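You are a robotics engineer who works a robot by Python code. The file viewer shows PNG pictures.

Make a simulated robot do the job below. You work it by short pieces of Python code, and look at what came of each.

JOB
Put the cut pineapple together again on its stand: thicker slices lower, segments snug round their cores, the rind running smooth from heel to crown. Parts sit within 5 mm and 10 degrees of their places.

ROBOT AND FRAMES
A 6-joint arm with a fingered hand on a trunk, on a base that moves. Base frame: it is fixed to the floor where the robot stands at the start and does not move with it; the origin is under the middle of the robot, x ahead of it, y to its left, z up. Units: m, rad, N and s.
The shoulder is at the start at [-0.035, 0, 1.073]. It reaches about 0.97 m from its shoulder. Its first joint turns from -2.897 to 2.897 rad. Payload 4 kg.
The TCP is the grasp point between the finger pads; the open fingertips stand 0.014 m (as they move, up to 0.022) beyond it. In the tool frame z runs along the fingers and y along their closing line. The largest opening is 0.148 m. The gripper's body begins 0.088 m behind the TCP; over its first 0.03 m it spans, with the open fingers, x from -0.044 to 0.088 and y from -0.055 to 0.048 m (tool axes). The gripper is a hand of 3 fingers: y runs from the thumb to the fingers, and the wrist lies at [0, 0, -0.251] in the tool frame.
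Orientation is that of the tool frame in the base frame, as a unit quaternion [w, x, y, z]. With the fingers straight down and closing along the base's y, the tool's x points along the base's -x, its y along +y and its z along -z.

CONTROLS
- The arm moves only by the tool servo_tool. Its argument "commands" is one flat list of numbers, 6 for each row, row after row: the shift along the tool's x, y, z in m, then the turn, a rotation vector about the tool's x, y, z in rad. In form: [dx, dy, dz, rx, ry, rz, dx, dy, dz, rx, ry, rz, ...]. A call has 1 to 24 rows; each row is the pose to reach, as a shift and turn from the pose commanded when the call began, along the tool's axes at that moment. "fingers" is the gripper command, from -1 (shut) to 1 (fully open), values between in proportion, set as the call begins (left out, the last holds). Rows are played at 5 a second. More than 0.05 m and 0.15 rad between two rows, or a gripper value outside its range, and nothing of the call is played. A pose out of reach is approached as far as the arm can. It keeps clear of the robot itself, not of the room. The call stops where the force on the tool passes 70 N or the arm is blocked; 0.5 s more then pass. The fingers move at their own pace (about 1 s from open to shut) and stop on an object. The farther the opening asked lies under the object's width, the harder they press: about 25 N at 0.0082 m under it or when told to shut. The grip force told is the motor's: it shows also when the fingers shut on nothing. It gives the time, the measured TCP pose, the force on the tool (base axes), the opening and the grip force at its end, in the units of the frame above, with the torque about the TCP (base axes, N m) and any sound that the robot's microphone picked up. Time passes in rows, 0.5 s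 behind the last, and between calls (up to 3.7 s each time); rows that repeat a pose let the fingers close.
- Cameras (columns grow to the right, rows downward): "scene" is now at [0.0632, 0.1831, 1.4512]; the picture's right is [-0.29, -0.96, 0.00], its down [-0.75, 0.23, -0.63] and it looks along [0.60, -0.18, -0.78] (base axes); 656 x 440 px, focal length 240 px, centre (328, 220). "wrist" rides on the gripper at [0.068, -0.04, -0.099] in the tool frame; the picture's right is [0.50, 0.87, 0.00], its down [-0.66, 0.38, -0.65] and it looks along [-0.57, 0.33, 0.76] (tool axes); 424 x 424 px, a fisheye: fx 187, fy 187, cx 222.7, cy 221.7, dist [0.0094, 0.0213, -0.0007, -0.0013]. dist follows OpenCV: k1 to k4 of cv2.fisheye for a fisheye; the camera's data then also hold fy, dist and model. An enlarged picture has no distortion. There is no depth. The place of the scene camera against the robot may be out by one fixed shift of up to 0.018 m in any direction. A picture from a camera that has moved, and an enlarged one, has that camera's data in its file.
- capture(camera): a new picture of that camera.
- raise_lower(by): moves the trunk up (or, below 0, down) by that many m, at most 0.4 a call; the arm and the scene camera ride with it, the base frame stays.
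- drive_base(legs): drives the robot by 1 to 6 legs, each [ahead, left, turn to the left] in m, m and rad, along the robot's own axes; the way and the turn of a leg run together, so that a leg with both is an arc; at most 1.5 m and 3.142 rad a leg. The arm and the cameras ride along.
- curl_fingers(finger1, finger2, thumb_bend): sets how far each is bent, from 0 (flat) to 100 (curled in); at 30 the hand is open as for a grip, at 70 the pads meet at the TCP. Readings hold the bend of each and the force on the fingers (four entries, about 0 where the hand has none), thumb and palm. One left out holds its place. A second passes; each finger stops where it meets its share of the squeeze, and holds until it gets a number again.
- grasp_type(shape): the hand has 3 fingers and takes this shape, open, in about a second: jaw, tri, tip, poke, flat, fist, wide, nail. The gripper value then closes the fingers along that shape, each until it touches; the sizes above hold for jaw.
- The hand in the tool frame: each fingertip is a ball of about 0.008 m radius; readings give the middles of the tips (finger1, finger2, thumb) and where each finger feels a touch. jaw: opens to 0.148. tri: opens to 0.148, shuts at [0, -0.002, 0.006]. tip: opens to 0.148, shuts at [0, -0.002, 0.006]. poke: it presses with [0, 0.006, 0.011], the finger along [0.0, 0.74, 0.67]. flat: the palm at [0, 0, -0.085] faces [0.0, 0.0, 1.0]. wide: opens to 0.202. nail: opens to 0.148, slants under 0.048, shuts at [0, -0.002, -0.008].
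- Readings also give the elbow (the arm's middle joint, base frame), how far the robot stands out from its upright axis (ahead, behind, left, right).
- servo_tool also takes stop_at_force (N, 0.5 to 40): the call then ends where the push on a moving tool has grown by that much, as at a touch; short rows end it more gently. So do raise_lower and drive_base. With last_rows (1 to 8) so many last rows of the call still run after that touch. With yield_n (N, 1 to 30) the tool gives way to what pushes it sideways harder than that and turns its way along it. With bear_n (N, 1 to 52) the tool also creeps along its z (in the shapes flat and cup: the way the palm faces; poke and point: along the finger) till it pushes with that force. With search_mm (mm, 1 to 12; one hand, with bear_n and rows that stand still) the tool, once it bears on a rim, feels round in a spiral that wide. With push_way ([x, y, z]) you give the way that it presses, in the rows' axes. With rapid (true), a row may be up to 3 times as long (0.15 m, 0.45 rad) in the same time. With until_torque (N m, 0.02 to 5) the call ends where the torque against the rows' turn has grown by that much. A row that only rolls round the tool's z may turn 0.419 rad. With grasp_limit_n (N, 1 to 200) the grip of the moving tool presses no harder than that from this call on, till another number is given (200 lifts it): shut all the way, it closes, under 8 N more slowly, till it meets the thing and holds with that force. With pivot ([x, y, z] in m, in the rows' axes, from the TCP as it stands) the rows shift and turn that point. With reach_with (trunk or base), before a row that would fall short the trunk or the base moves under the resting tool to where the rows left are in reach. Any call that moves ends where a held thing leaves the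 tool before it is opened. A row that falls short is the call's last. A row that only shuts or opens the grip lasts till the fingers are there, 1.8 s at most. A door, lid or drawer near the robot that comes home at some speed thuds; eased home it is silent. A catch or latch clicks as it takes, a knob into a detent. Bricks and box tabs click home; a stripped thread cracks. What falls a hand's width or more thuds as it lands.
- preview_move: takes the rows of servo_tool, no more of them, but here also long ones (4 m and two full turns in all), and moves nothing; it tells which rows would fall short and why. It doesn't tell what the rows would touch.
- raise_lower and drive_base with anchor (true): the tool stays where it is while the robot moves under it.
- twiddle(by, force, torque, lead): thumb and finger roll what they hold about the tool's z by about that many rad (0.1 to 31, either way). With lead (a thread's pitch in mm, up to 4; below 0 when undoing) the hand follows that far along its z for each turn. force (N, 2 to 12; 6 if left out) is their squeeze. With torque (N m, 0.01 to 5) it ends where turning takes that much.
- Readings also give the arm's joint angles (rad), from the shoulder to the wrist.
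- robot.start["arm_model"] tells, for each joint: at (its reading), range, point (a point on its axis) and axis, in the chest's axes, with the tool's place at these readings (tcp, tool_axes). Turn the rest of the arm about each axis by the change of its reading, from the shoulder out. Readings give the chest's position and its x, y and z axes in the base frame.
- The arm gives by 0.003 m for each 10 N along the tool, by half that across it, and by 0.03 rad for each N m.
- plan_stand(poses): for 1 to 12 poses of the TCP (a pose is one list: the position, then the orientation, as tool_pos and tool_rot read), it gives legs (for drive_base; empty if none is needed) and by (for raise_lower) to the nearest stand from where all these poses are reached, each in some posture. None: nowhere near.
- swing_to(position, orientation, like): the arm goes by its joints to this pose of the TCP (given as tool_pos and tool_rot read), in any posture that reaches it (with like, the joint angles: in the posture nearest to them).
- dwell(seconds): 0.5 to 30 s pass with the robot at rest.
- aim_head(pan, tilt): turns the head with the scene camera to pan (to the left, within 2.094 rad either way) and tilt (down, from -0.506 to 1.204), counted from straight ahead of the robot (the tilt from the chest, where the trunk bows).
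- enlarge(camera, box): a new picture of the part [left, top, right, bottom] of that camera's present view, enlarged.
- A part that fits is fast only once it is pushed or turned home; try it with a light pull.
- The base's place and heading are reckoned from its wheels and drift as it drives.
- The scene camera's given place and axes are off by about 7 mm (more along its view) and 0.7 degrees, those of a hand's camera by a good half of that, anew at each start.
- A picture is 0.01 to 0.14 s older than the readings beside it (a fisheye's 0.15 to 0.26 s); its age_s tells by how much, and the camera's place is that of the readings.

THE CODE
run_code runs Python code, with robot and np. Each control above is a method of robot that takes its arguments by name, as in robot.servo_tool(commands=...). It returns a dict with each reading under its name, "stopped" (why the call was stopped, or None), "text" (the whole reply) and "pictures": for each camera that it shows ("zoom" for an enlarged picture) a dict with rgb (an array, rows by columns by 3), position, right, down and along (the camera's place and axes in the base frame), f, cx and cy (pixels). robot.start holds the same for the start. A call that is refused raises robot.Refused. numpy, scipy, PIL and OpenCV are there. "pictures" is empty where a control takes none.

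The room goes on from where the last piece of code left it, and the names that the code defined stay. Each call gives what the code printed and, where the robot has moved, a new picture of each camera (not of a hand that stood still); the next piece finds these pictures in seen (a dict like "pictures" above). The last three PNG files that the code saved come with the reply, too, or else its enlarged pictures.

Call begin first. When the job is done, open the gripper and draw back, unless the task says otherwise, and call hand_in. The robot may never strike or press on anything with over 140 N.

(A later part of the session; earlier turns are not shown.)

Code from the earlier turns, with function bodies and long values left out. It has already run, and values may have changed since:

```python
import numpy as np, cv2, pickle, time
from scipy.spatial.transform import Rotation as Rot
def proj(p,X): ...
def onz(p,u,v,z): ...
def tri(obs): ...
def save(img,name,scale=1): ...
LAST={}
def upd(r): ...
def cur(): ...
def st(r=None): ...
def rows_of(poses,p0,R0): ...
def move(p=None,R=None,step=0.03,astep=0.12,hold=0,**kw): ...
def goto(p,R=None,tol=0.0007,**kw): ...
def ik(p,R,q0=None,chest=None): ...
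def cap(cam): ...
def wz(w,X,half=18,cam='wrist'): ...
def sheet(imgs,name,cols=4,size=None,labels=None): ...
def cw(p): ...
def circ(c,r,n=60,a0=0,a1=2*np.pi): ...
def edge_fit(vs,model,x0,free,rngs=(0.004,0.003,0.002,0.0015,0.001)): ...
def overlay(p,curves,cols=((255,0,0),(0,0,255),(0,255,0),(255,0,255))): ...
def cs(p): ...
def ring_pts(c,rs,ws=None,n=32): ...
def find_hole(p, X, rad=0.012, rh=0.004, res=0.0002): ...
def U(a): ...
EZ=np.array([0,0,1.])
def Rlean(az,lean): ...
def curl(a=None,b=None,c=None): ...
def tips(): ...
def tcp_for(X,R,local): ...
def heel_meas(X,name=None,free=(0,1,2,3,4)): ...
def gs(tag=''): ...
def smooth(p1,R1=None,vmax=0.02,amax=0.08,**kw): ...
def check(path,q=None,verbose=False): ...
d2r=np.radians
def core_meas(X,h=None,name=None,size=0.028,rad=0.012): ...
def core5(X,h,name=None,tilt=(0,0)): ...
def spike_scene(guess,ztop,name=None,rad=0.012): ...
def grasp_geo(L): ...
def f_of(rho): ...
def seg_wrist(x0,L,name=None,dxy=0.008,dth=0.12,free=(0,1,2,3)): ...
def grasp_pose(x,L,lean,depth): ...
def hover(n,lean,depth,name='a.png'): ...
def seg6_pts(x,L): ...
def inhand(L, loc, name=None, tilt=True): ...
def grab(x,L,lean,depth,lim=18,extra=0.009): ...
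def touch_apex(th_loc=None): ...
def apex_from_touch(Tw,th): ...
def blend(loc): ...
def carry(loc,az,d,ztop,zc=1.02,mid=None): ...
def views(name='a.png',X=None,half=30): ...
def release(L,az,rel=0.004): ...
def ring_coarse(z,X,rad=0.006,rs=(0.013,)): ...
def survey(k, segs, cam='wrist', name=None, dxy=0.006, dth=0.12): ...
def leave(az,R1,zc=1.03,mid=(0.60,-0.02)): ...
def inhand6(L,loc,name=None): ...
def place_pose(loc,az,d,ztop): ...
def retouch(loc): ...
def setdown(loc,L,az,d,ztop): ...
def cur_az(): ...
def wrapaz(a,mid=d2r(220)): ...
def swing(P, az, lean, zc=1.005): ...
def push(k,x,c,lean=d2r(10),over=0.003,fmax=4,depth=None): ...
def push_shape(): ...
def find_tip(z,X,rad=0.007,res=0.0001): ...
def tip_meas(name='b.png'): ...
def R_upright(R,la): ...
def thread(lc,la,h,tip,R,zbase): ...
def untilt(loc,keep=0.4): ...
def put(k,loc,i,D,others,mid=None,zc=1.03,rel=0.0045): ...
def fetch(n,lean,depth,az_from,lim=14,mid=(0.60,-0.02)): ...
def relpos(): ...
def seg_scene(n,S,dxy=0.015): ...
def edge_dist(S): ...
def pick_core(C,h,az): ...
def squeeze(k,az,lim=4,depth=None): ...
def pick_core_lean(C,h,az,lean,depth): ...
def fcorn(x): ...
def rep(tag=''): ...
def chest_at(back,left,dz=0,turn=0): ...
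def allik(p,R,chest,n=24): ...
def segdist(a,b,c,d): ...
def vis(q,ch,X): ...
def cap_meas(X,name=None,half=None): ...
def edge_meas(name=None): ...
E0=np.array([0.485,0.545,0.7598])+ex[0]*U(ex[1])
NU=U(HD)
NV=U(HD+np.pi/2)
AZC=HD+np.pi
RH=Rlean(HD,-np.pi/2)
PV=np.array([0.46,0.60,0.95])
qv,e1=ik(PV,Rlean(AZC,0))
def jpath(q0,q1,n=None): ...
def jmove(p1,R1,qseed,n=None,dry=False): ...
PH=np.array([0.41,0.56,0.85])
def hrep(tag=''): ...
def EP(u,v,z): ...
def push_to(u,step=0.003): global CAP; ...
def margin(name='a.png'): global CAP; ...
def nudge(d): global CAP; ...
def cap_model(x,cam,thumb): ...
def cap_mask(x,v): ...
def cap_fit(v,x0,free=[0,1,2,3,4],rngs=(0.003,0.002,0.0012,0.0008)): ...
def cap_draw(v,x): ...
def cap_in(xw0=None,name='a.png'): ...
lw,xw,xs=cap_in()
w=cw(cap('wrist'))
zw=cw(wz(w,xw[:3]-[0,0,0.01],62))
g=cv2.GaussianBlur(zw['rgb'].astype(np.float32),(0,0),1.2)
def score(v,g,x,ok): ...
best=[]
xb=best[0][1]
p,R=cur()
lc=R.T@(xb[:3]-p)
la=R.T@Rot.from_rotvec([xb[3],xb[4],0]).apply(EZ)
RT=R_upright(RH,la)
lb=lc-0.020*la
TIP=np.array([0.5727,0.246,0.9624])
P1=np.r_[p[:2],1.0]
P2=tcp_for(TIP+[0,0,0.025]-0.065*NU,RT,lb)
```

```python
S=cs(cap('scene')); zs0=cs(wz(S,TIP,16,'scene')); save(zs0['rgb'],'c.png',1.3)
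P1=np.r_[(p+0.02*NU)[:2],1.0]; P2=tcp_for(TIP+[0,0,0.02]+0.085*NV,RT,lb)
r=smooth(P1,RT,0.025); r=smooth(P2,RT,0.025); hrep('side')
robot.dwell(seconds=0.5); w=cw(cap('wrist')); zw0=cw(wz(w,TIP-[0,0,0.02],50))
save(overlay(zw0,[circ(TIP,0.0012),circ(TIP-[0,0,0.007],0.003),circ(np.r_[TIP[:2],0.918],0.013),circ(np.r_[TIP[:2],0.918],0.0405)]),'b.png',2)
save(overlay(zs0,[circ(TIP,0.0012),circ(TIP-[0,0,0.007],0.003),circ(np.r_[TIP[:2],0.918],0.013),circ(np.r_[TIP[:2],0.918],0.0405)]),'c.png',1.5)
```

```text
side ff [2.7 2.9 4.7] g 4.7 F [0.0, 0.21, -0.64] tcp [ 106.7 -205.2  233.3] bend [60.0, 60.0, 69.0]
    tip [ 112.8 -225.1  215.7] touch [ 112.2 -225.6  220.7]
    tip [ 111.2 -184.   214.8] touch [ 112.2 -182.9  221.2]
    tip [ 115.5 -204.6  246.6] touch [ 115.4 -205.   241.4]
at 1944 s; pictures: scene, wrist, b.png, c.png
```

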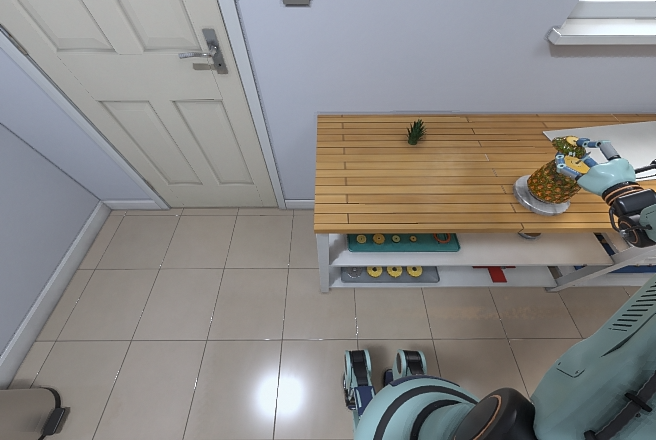

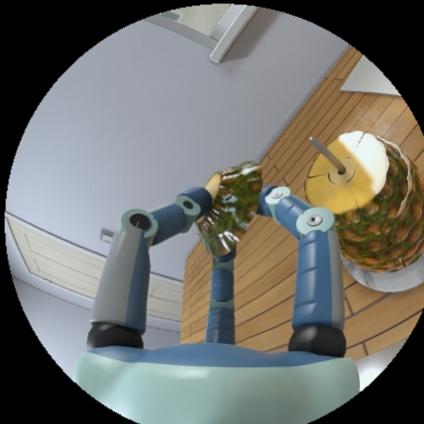

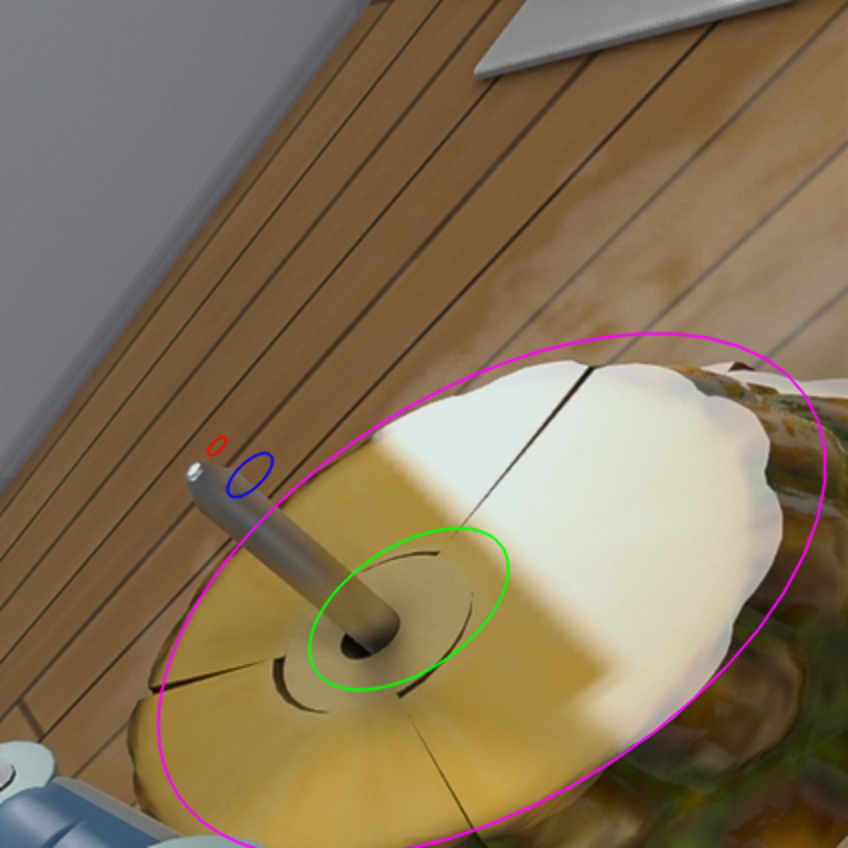

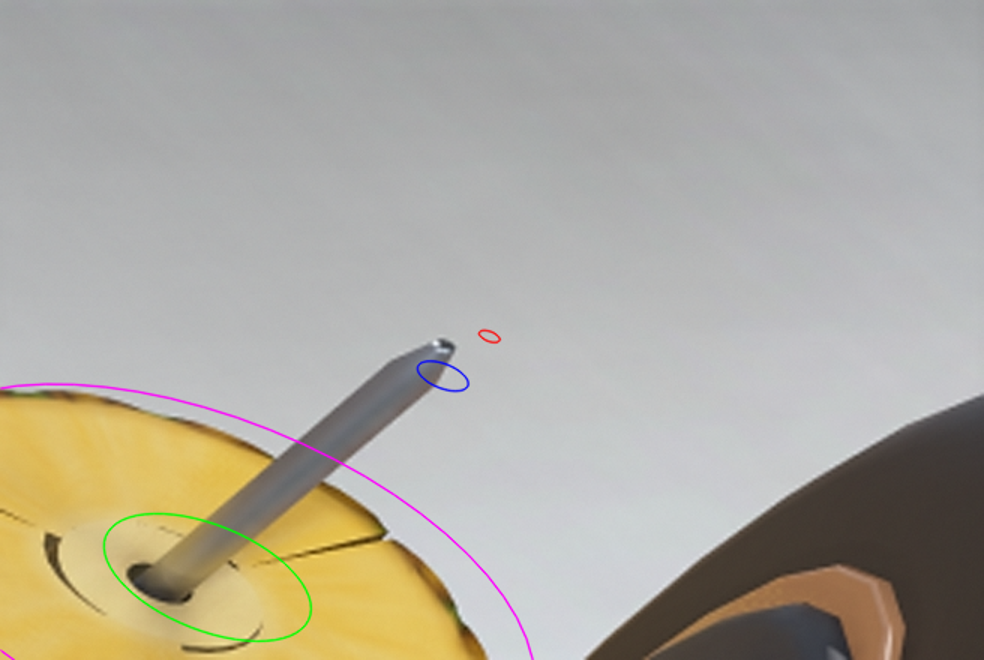

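```python
Xt,res=tri([(zw0,97,235.2),(zs0,295.3,230.7)]); print('tri',Xt,res)
print('wrist on z',onz(zw0,97,235.2,0.9624),'scene on z',onz(zs0,295.3,230.7,0.9624))
for v in (zw0,zs0):
    c=np.r_[Xt[:2],0.918]
    x,e,n=edge_fit([v],lambda x:ring_pts(x,(0.0405,),None,60),c,[0,1,2] if v is zw0 else [0,1],(0.003,0.002,0.0015)); print('rim',x,e,n)
    x,e,n=edge_fit([v],lambda x:ring_pts(x,(0.013,),None,60),c,[0,1],(0.002,0.0015)); print('core',x,e,n)
p,R=cur(); lw,xw,xs=cap_in((lc,la),'a.png')
```

```text
tri [0.5743 0.2494 0.9608] [0.0008 0.0008]
wrist on z [0.5732 0.2495 0.9624] scene on z [0.5718 0.2535 0.9624]
rim [0.5725 0.2505 0.9193] 0.21631918626447214 50
core [0.574  0.2505 0.918 ] 0.10333575564905328 56
rim [0.5731 0.2533 0.918 ] 0.18909089983332183 18
core [0.5737 0.2503 0.918 ] 0.2633431281683085 41
wrist local [-3.7182 -9.1325 22.8288] axis local [ 0.0368 -0.9979 -0.0541] axis world [ 0.0046 -0.0134  0.9999] 0.056 62
scene local [-5.6128 -9.0716 21.0662] 0.053 62
at 1944 s; pictures: scene, wrist, a.png
```

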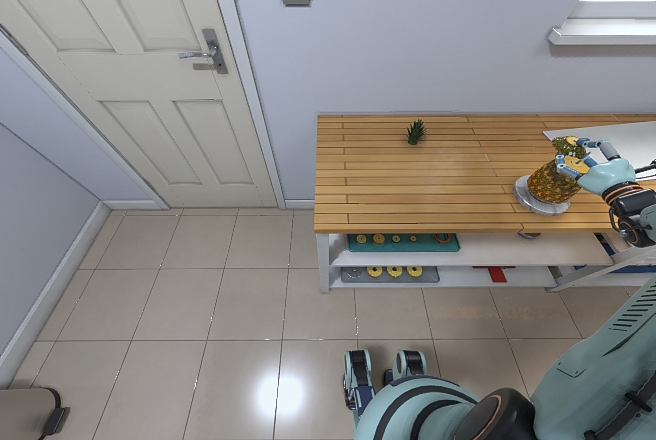

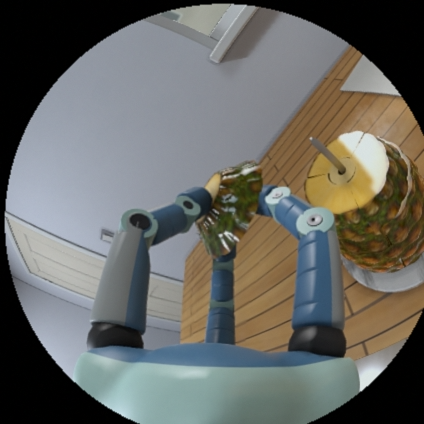

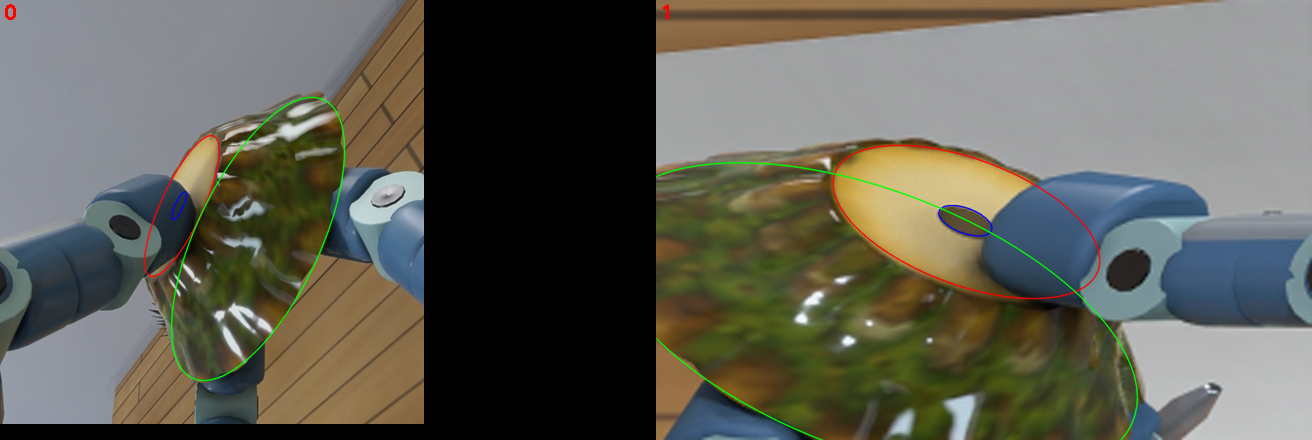

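```python
TIP=np.array([0.5733,0.2502,0.9624]); lc=np.array([-0.0032,-0.0091,0.0222]); lb=lc-0.020*la
p,R=cur(); smooth(p+[0,0,0.015],RT,0.01)
smooth(tcp_for(TIP+[0,0,0.035],RT,lb),RT,0.015)
goto(tcp_for(TIP+[0,0,0.005],RT,lb),RT,step=0.004,tol=0.0006); hrep('over')
p,R=cur(); print('err',1000*(p+R@lb-TIP))
lw,xw,xs=cap_in((lc,la),'a.png')
print('scene hole bottom vs scene tip',1000*((xs[:3]-0.02*(R@la))[:2]-[0.5718,0.2535]),'wrist',1000*((xw[:3]-0.02*(R@la))[:2]-[0.5732,0.2495]))
```

```text
over ff [2.6 2.8 4.8] g 5.2 F [0.48, -0.25, -0.58] tcp [ 109.1 -283.7  219.8] bend [60.0, 60.0, 69.0]
    tip [ 115.6 -303.4  202.2] touch [ 114.3 -304.1  207.4]
    tip [ 113.5 -262.4  201.3] touch [ 114.6 -261.9  207.4]
    tip [ 117.9 -283.   233.1] touch [ 117.2 -283.8  227.4]
err [0.3647 0.4996 4.9716]
wrist local [-1.695  -8.3084 22.5025] axis local [ 0.0279 -0.9983 -0.0504] axis world [ 0.0047 -0.004   1.    ] 0.035 61
scene local [-4.6765 -8.2872 20.8053] 0.05 61
scene hole bottom vs scene tip [ 0.6191 -1.1751] wrist [ 0.5314 -0.345 ]
at 1952 s; pictures: scene, wrist, a.png
```

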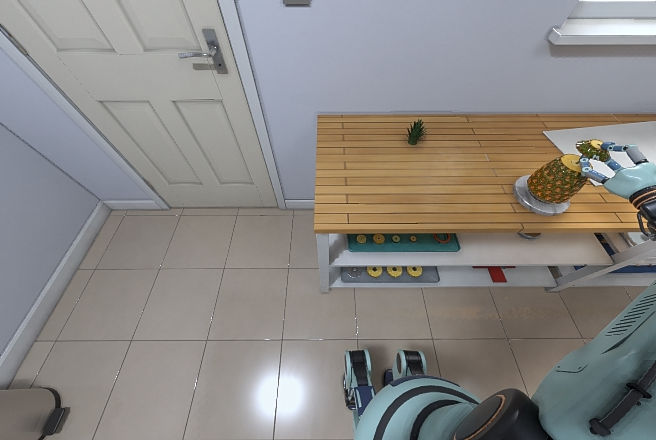

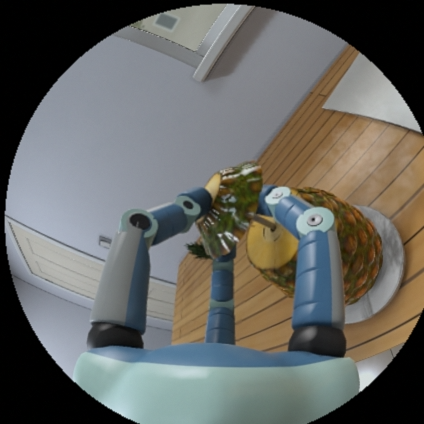

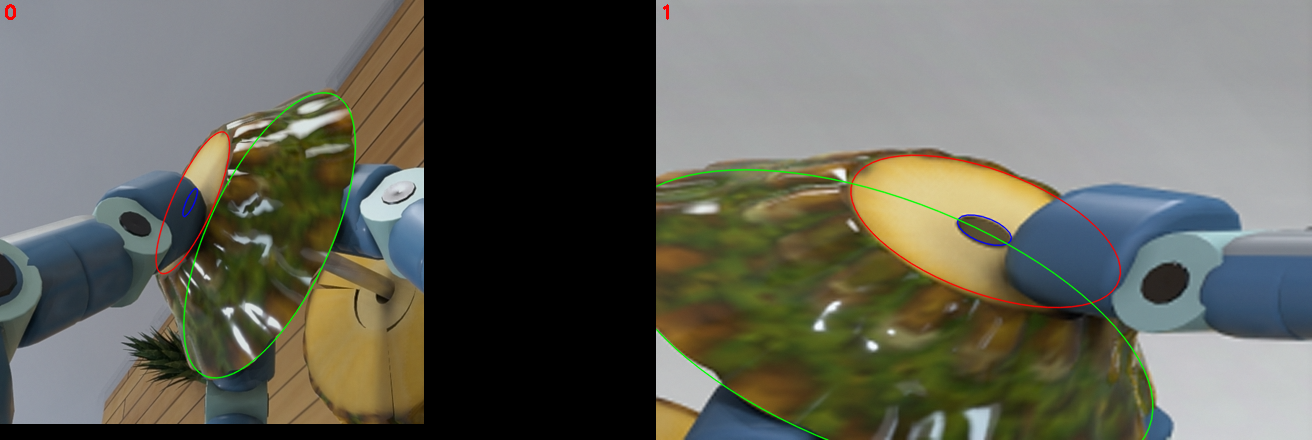

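```python
p,R=cur(); P0=p+np.array([-0.0005,0.0007,0])
r=move(P0-[0,0,0.016],RT,step=0.0012,stop_at_force=1.3); hrep('in1')
p,R=cur(); print('bottom z rel tip',1000*(p+R@lb-TIP))
if not r['stopped']:
    r=move(P0-[0,0,0.031],RT,step=0.0015,stop_at_force=1.6); hrep('in2')
    p,R=cur(); print('bottom z rel tip',1000*(p+R@lb-TIP))
lw,xw,xs=cap_in((lc,la),'a.png')
```

```text
STOPPED: stopped in row 14: the force on the tool changed by as much as was asked; the commanded pose now lies on the row's line, as far along as the tool got
in1 ff [2.7 3.1 4.6] g 5.0 F [0.54, -0.36, -1.13] tcp [ 108.9 -283.8  205.4] bend [60.0, 60.0, 69.0]
    tip [ 115.2 -303.6  187.8] touch [ 114.9 -304.6  193.3]
    tip [ 113.5 -262.5  186.9] touch [ 114.6 -262.6  193.9]
    tip [ 117.7 -283.2  218.7] touch [ 116.8 -283.3  213.6]
bottom z rel tip [ 0.147   0.2378 -9.4684]
wrist local [ -1.9341 -10.6573  22.5512] axis local [ 0.0764 -0.9964 -0.0365] axis world [ 0.0136 -0.0558  0.9983] 0.079 59
scene local [ -6.9108 -10.5735  19.1222] 0.071 56
at 1956 s; pictures: scene, wrist, a.png
```

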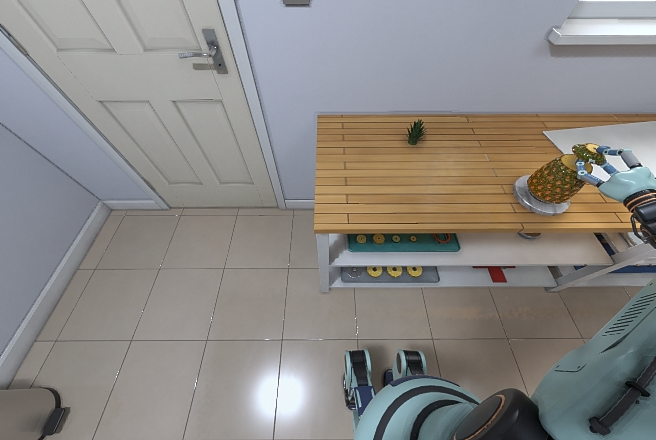

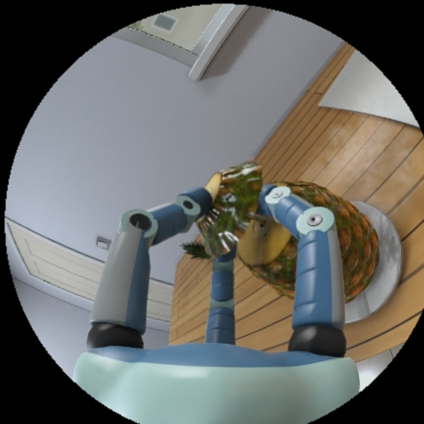

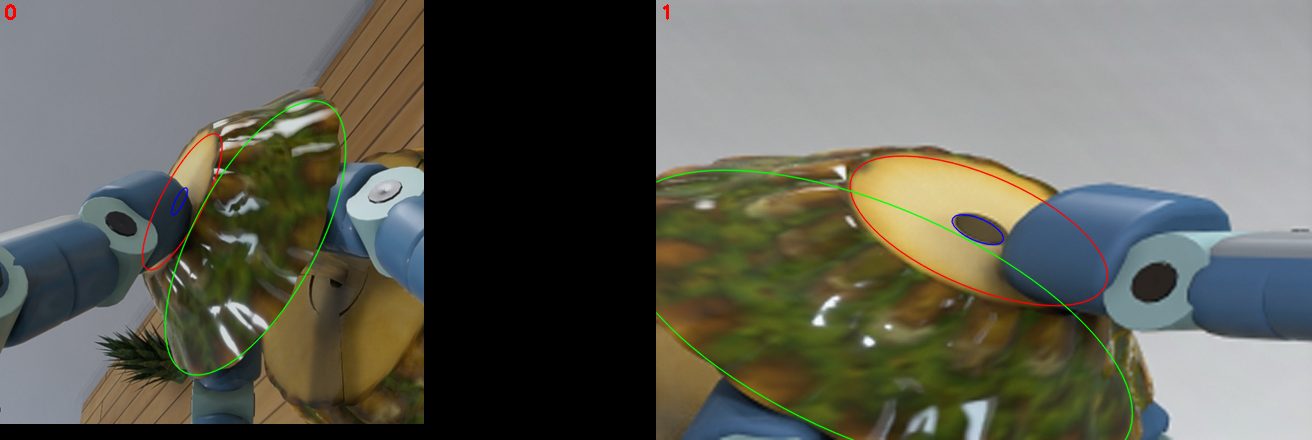

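```python
p,R=cur(); P0=p.copy()
r=move(P0-[0,0,0.012],RT,step=0.0015,stop_at_force=2.2); hrep('in2')
p,R=cur(); print('bottom z rel tip',1000*(p+R@lb-TIP))
if not r['stopped']:
    r=move(P0-[0,0,0.018],RT,step=0.0008,stop_at_force=1.6); hrep('in3')
    p,R=cur(); print('bottom z rel tip',1000*(p+R@lb-TIP))
S=cs(cap('scene')); zs=cs(wz(S,TIP-[0,0,0.02],24,'scene')); save(zs['rgb'],'a.png',1.3)
w=cw(cap('wrist')); zw=cw(wz(w,TIP-[0,0,0.02],85)); save(zw['rgb'],'b.png',1.6)
```

```text
STOPPED: stopped in row 4: the force on the tool changed by as much as was asked; the commanded pose now lies on the row's line, as far along as the tool got
in2 ff [2.7 3.1 4.4] g 5.1 F [1.68, -0.31, -1.13] tcp [ 108.5 -282.2  203. ] bend [60.0, 59.0, 69.0]
    tip [ 114.8 -302.   185.4] touch [ 114.9 -303.6  190.7]
    tip [ 113.1 -260.9  184.5] touch [ 113.6 -261.8  191.3]
    tip [ 117.3 -281.6  216.3] touch [ 117.2 -281.5  211. ]
bottom z rel tip [ -0.053    1.8378 -11.8684]
at 1959 s; pictures: scene, wrist, a.png, b.png
```

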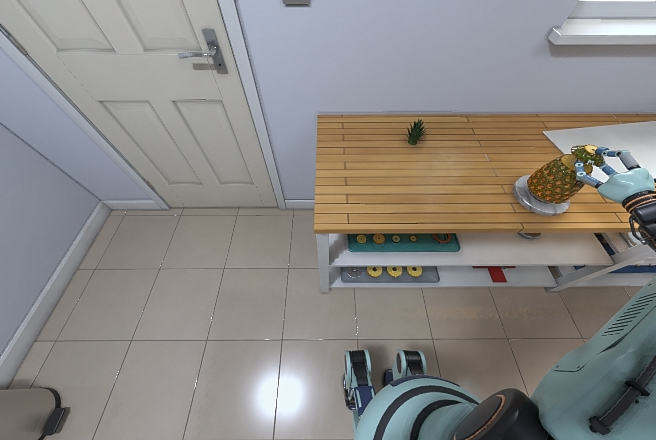

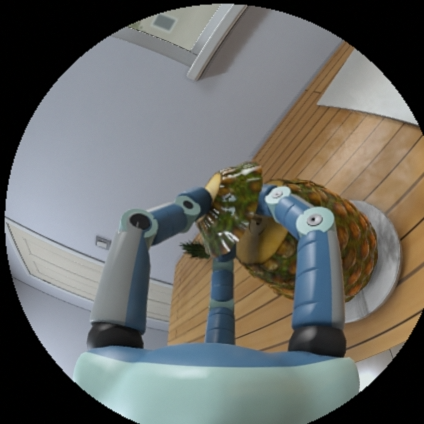

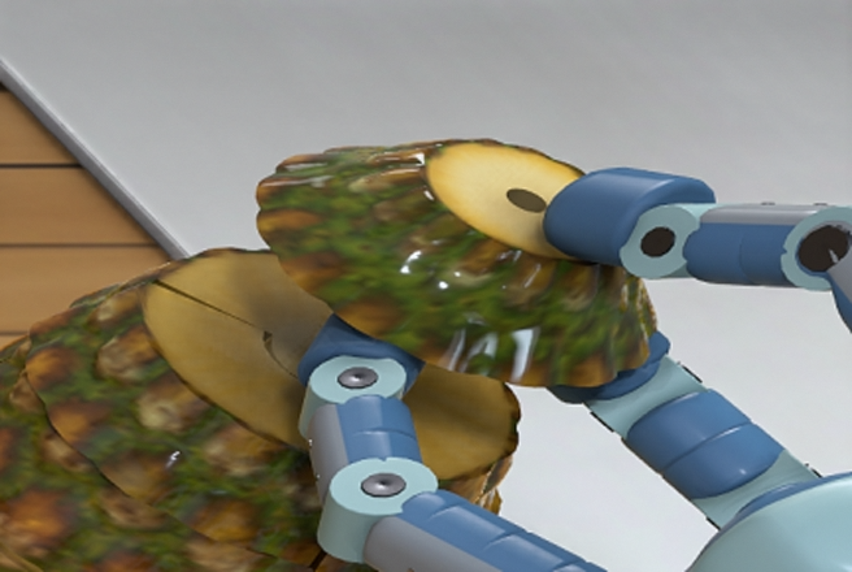

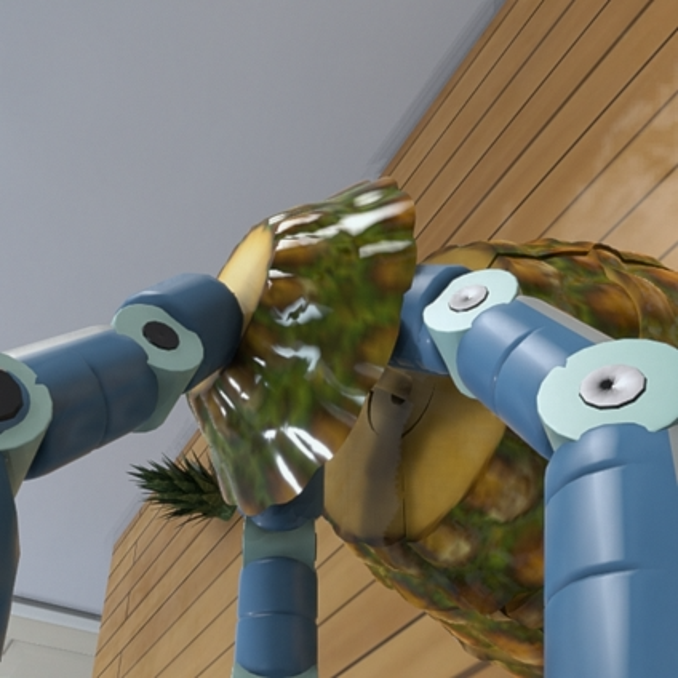

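```python
def descend(zgoal,R,lb,fstop=2.0,step=0.0012,tries=5,wt=-0.6):
    for k in range(tries):
        r=upd(robot.dwell(seconds=0.8)); F=np.array(r['mean force']); p,Rm=cur(); b=p+Rm@lb
        print('bottom',1000*(b-TIP),'F',F)
        if F[2]-wt>0.9 or b[2]<zgoal+0.001: return r
        d=np.clip(F[:2]*0.0008,-0.0018,0.0018)*(np.linalg.norm(F[:2])>0.7)
        p=p+np.r_[d,0]
        if np.any(d): move(p,R)
        r=move(p-[0,0,b[2]-zgoal],R,step=step,stop_at_force=fstop)
    return r
r=descend(TIP[2]-0.028,RT,lb); hrep('down')
S=cs(cap('scene')); zs=cs(wz(S,TIP-[0,0,0.02],24,'scene')); save(zs['rgb'],'a.png',1.3)
w=cw(cap('wrist')); zw=cw(wz(w,TIP-[0,0,0.02],85)); save(zw['rgb'],'b.png',1.6)
```

```text
bottom [ -0.053    1.7378 -11.8684] F [ 1.79 -0.61 -1.2 ]
STOPPED: stopped in row 13: the force on the tool changed by as much as was asked; the commanded pose now lies on the row's line, as far along as the tool got
bottom [  1.6404  -0.2547 -27.0838] F [-0.24 -0.89  0.13]
down ff [2.5 4.3 5.5] g 6.1 F [-0.22, -0.24, -0.18] tcp [ 110.5 -284.   187.8] bend [60.0, 60.0, 69.0]
    tip [ 116.7 -303.9  170.3] touch [ 116.7 -306.2  176.1]
    tip [ 116.  -262.4  170.6] touch [ 115.3 -262.8  175.3]
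    tip [ 119.2 -283.3  201.1] touch [ 118.9 -283.9  195.4]
at 1965 s; pictures: scene, wrist, a.png, b.png
```

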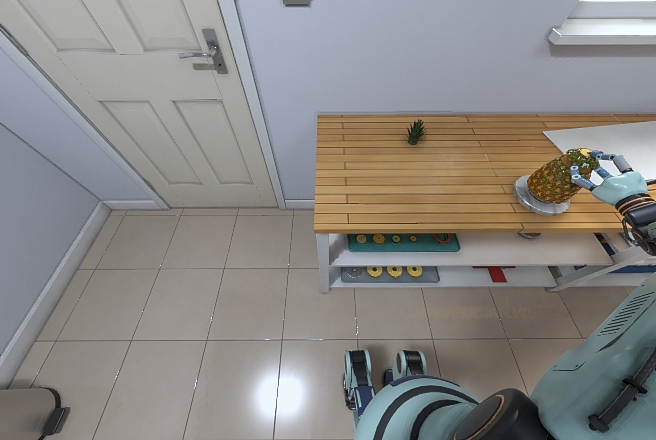

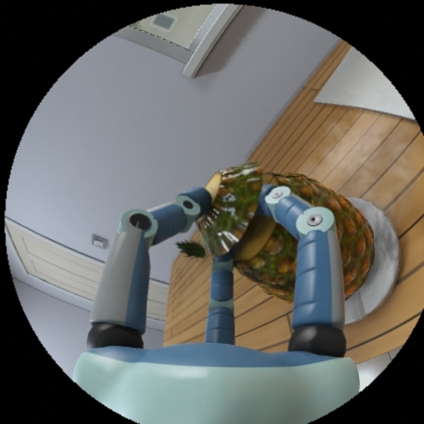

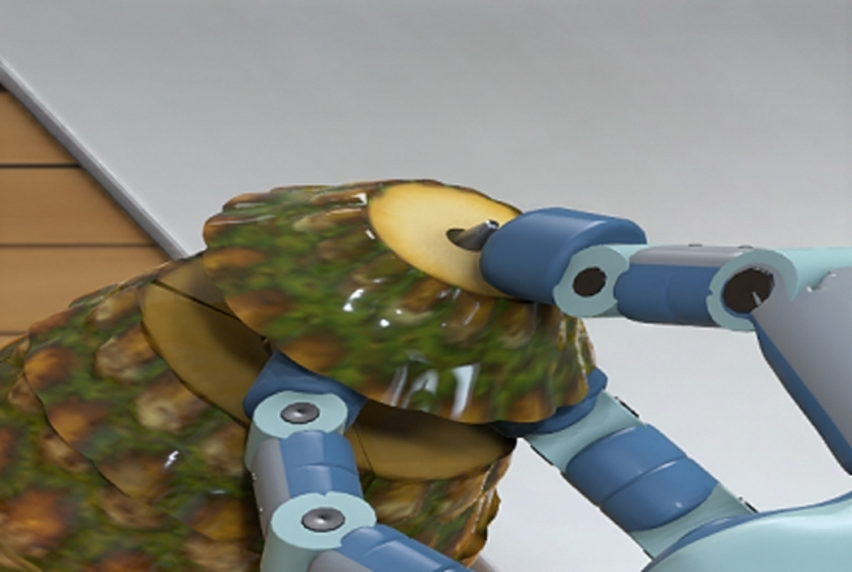

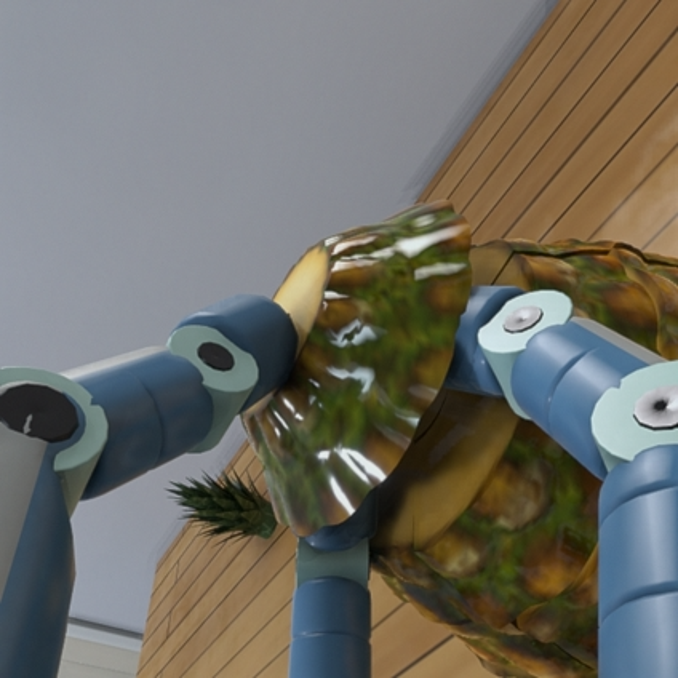

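```python
p,R=cur(); move(p+[0,0,0.001],RT); hrep('unload')
curl(None,None,50); upd(robot.dwell(seconds=2.5)); hrep('open')
S=cs(cap('scene')); zs=cs(wz(S,TIP-[0,0,0.02],24,'scene')); save(zs['rgb'],'a.png',1.3)
```

```text
unload ff [2.4 2.4 3.8] g 4.9 F [-1.03, -0.5, -0.38] tcp [ 110.7 -283.1  189.9] bend [60.0, 60.0, 69.0]
    tip [ 116.8 -304.5  173.7] touch [ 117.2 -304.4  178.7]
    tip [ 116.3 -261.6  172.7] touch [ 115.6 -261.9  177.6]
    tip [ 118.3 -283.8  202.3] touch [ 118.3 -282.1  197.5]
open ff [2.  0.3 0.1] g 1.5 F [-0.18, -0.03, -2.53] tcp [ 111.  -283.3  189.8] bend [61.0, 61.0, 50.0]
    tip [ 118.5 -305.6  182.1] touch [ 118.9 -304.5  187.3]
    tip [ 116.1 -262.5  176.6] touch [ 116.1 -262.   182.1]
    tip [ 121.2 -282.2  236. ] touch None
at 1971 s; pictures: scene, wrist, a.png
```

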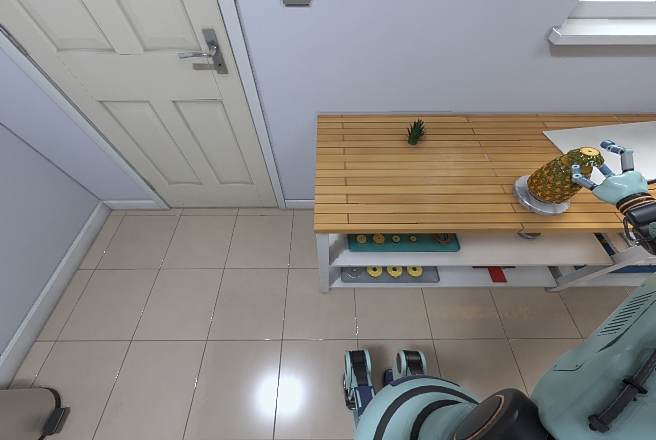

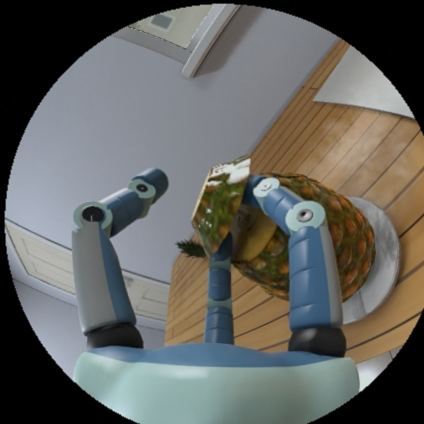

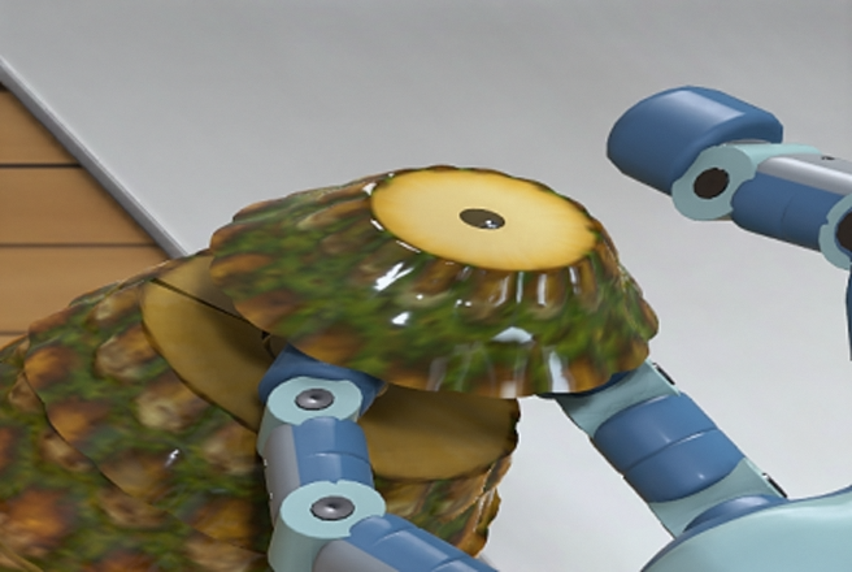

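```python
p,R=cur(); r=move(p-[0,0,0.004],RT,step=0.001); hrep('lower')
p,R=cur(); P0=p.copy()
for k in range(4):
    tgt=P0-0.012*(k+1)*NU
    for j in range(3):
        r=move(tgt,RT,step=0.0015,stop_at_force=3.5)
        if not r['stopped'] or 'left the tool' not in r['stopped']: break
    hrep('back %d'%(12*(k+1)))
    if r['stopped']: break
S=cs(cap('scene')); zs=cs(wz(S,TIP-[0,0,0.03],24,'scene')); save(zs['rgb'],'a.png',1.3)
w=cw(cap('wrist')); zw=cw(wz(w,TIP-[0,0,0.04],70)); save(zw['rgb'],'b.png',1.6)
```

```text
STOPPED: stopped in row 4: the held thing left the tool; the commanded pose is now the measured one
lower ff [1.6 0.  0.1] g 0.4 F [0.25, -0.14, -1.66] tcp [ 111.7 -283.8  186.1] bend [62.0, 61.0, 49.0]
    tip [ 120.1 -305.2  180.3] touch [ 120.1 -306.   185. ]
    tip [ 116.9 -262.6  173. ] touch None
    tip [ 121.  -282.7  233.9] touch None
back 12 ff [1.7 0.  0. ] g 1.0 F [0.6, -0.03, -1.74] tcp [  97.8 -283.6  187.7] bend [61.0, 61.0, 49.0]
    tip [ 106.1 -306.4  182.3] touch [ 106.9 -306.2  188.7]
    tip [ 103.  -262.5  174.6] touch None
    tip [ 107.1 -282.5  235.5] touch None
back 24 ff [0.9 0.1 0. ] g 0.6 F [-0.11, 0.04, -1.09] tcp [  89.3 -284.3  185.8] bend [61.0, 61.0, 49.0]
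    tip [  96.6 -307.9  183.9] touch [  98.7 -307.2  191.2]
    tip [  94.5 -263.1  172.7] touch None
    tip [  98.6 -283.3  233.6] touch None
back 36 ff [0.1 0.1 0.1] g 0.0 F [-0.44, 0.12, 0.0] tcp [  74.8 -282.7  188.5] bend [62.0, 61.0, 50.0]
    tip [  83.  -307.   189.5] touch None
    tip [  80.  -261.6  175.2] touch None
    tip [  83.3 -281.3  233.3] touch None
back 48 ff [0.1 0.1 0. ] g 0.1 F [-0.21, -0.18, -0.08] tcp [  64.1 -284.   184.7] bend [62.0, 61.0, 50.0]
    tip [  72.2 -308.3  185.7] touch None
    tip [  69.3 -262.9  171.4] touch None
    tip [  72.6 -282.6  229.5] touch None
at 1984 s; pictures: scene, wrist, a.png, b.png
```

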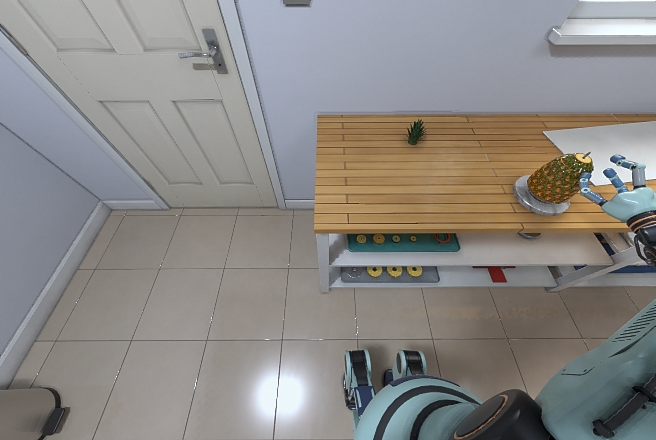

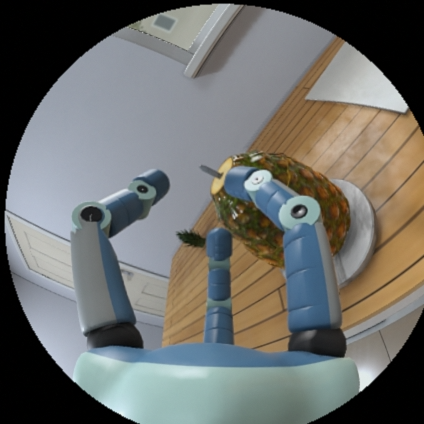

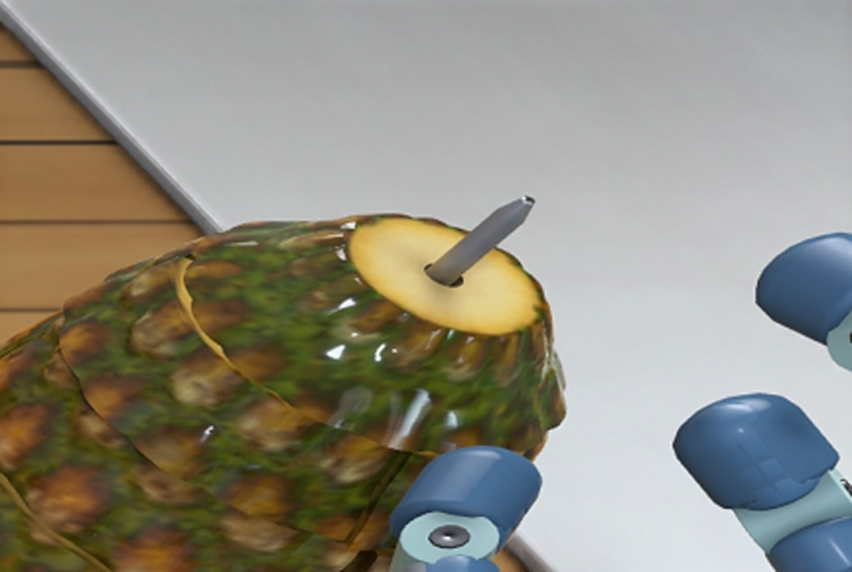

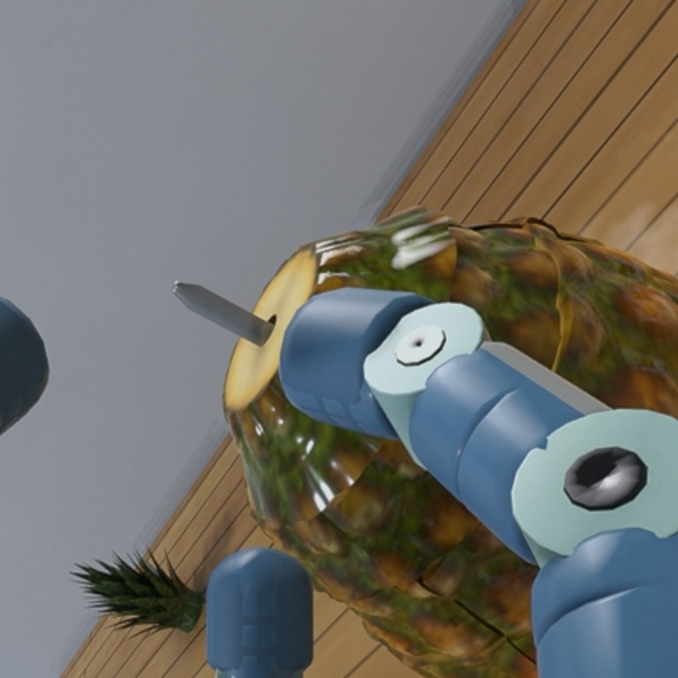

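```python
p,R=cur(); smooth(p-0.07*NU,RT,0.02)
upd(robot.grasp_type(shape='jaw')); gs('reset')
p,R=cur(); smooth(np.r_[p[:2],0.86]+0.03*NV,RT,0.02); robot.dwell(seconds=0.6)
w=cw(cap('wrist')); zw=cw(wz(w,np.r_[TIP[:2],0.865],75)); save(zw['rgb'],'a.png',2)
S=cs(cap('scene')); zs=cs(wz(S,np.r_[TIP[:2],0.86],40,'scene')); save(zs['rgb'],'b.png',1.5)
zs=cs(wz(S,np.array([0.91,0.585,0.81]),18,'scene')); save(zs['rgb'],'c.png',1.5)
```

```text
reset ff [0.0, 0.0, 0.0, 0.0, 0.1, 0.0] g 0.1 bend [30.0, 30.0, 30.0] tips [[0.0696, 0.0413, 0.0057], [-0.0712, 0.0408, 0.0052], [-0.0004, -0.082, 0.0062]] touch None F [-0.06, -0.1, 0.06] pos [0.4357, 0.2644, 0.9436]
at 1989 s; pictures: scene, wrist, a.png, b.png, c.png
```

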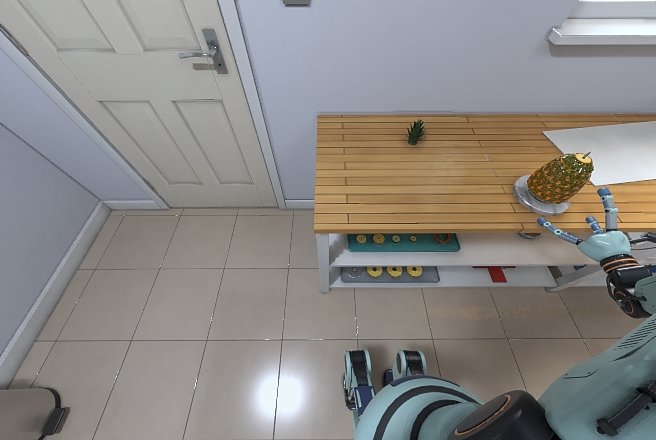

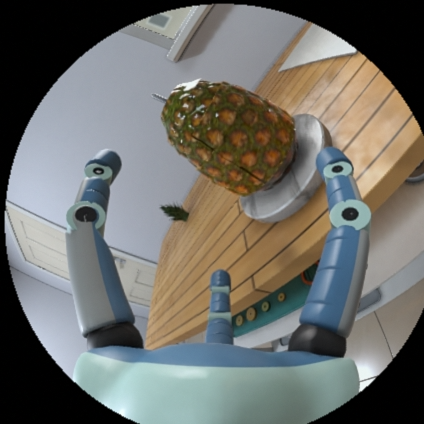

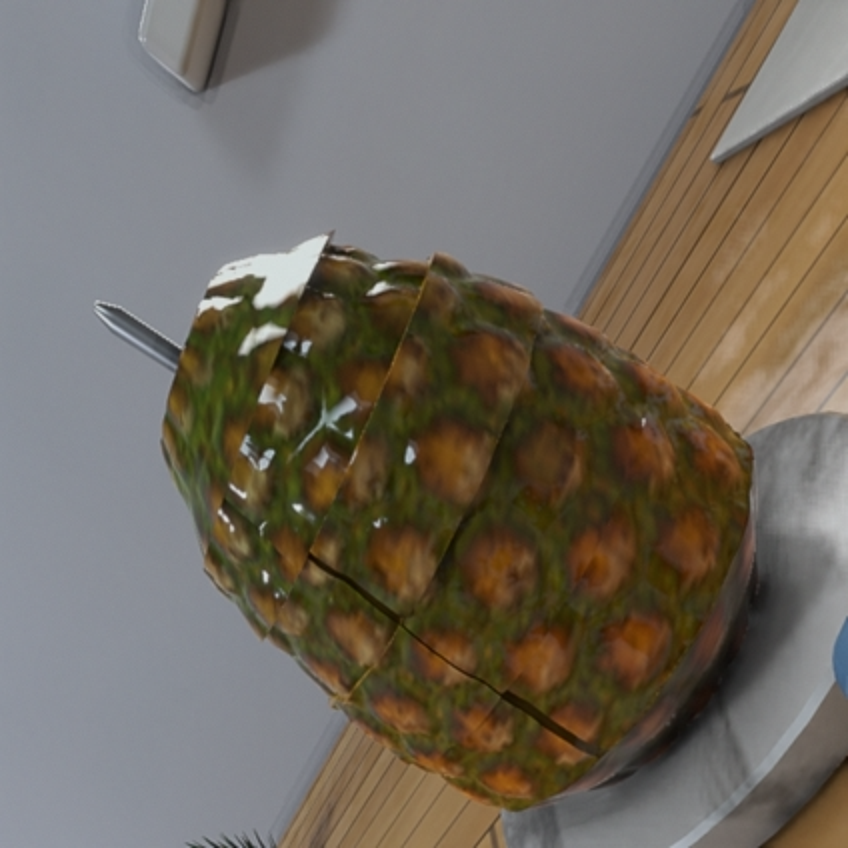

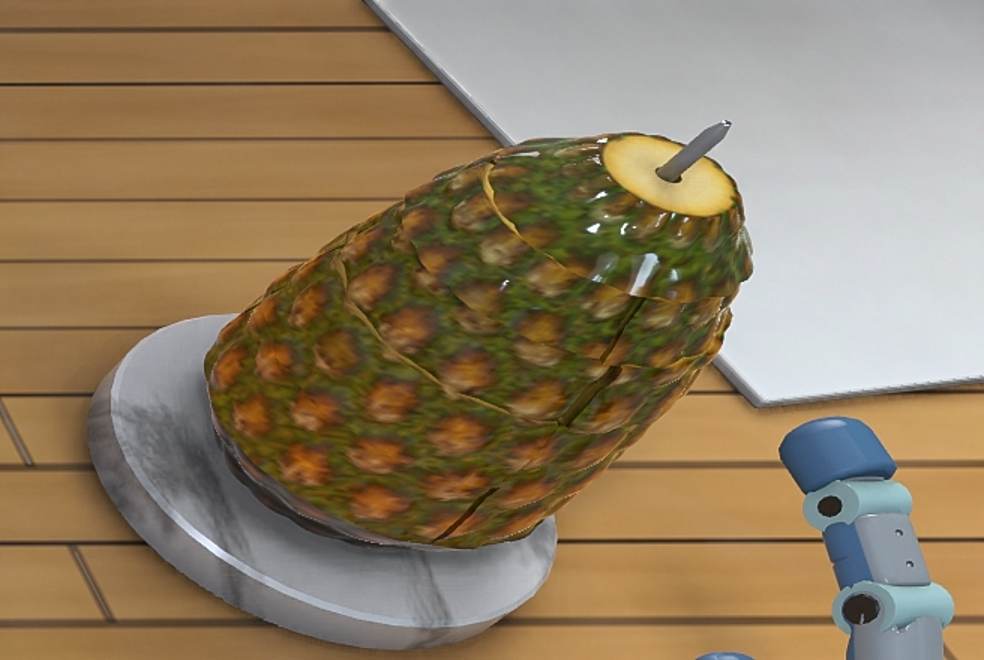

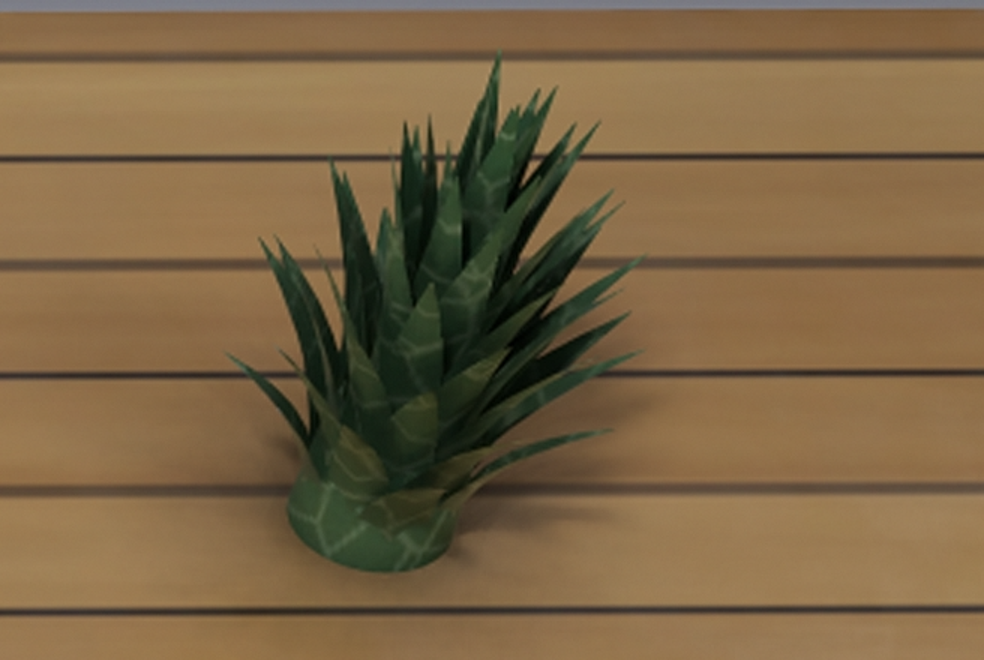

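```python
AX=TIP[:2].copy()
move(hold=4,fingers=f_of(0.04))
p,R=cur(); smooth(np.r_[(p-0.01*NU)[:2],0.90],RT,0.02)
smooth(PH+[0,0,0.03],RH,0.03)
r=jmove(PV,Rlean(AZC,0),qv); st()
def q4(R):
    q=Rot.from_matrix(R).as_quat(); return [q[3],q[0],q[1],q[2]]
CR=np.array([0.91,0.589,0.76])
for lean in (0,8):
    poses=[list(CR+[0,0,z])+q4(Rlean(AZC,d2r(lean))) for z in (0.03,0.15)]+[list(np.r_[AX,z])+q4(Rlean(AZC,0)) for z in (0.965,1.03)]
    r=robot.plan_stand(poses=[[float(v) for v in q] for q in poses]); print(r['text'])
for fw in (0.17,0.19):
  for rt in (-0.25,-0.3,-0.35):
    ch=chest_at(-fw,rt); s='fw %.2f left %.2f'%(fw,rt)
    for lean in (0,5,10):
        q,e=ik(CR+[0,0,0.03],Rlean(AZC,d2r(lean)),qv,ch); s+=' | lean %d e %.3f elbow %.2f'%(lean,e,q[3])
    q,e=ik(np.r_[AX,1.02],Rlean(AZC,0),qv,ch); s+=' | spike e %.3f J6 %.2f vis %.2f'%(e,q[5],vis(q,ch,TIP)); print(s)
b=LAST['robot x, y, heading']; print('base to edge',(E0-np.r_[b[:2],0])@NU)
```

```text
min z 0.880093748250899 min dist spike 0.35059530712394027
stop: None pos [0.4615, 0.6004, 0.9522] q [0.0, 0.753, 0.657, 0.004] F [0.7, 0.0, -0.6] T [0.01, -0.01, 0.01] w 0.0625 g 0.2 ff [0.0, 0.0, 0.0, 0.0, 0.1, 0.0] J [0.435, 0.326, 0.0, 1.752, 0.101, 0.908, -0.494] base [0.0674, 0.8551, -0.14]
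legs: None
by: None
legs: None
by: None
fw 0.17 left -0.25 | lean 0 e 0.018 elbow 0.21 | lean 5 e 0.002 elbow 0.21 | lean 10 e 0.000 elbow 0.67 | spike e 0.000 J6 1.12 vis -0.00
fw 0.17 left -0.30 | lean 0 e 0.025 elbow 0.21 | lean 5 e 0.009 elbow 0.21 | lean 10 e 0.000 elbow 0.54 | spike e 0.000 J6 1.08 vis 0.00
fw 0.17 left -0.35 | lean 0 e 0.034 elbow 0.21 | lean 5 e 0.018 elbow 0.21 | lean 10 e 0.002 elbow 0.21 | spike e 0.000 J6 1.05 vis 0.01
fw 0.19 left -0.25 | lean 0 e 0.003 elbow 0.21 | lean 5 e 0.000 elbow 0.65 | lean 10 e 0.000 elbow 0.87 | spike e 0.000 J6 1.09 vis -0.01
fw 0.19 left -0.30 | lean 0 e 0.010 elbow 0.21 | lean 5 e 0.000 elbow 0.52 | lean 10 e 0.000 elbow 0.78 | spike e 0.000 J6 1.06 vis -0.00
fw 0.19 left -0.35 | lean 0 e 0.019 elbow 0.21 | lean 5 e 0.003 elbow 0.21 | lean 10 e 0.000 elbow 0.64 | spike e 0.000 J6 1.03 vis 0.00
base to edge 0.4496220915230868
at 2005 s; pictures: scene, wrist
```

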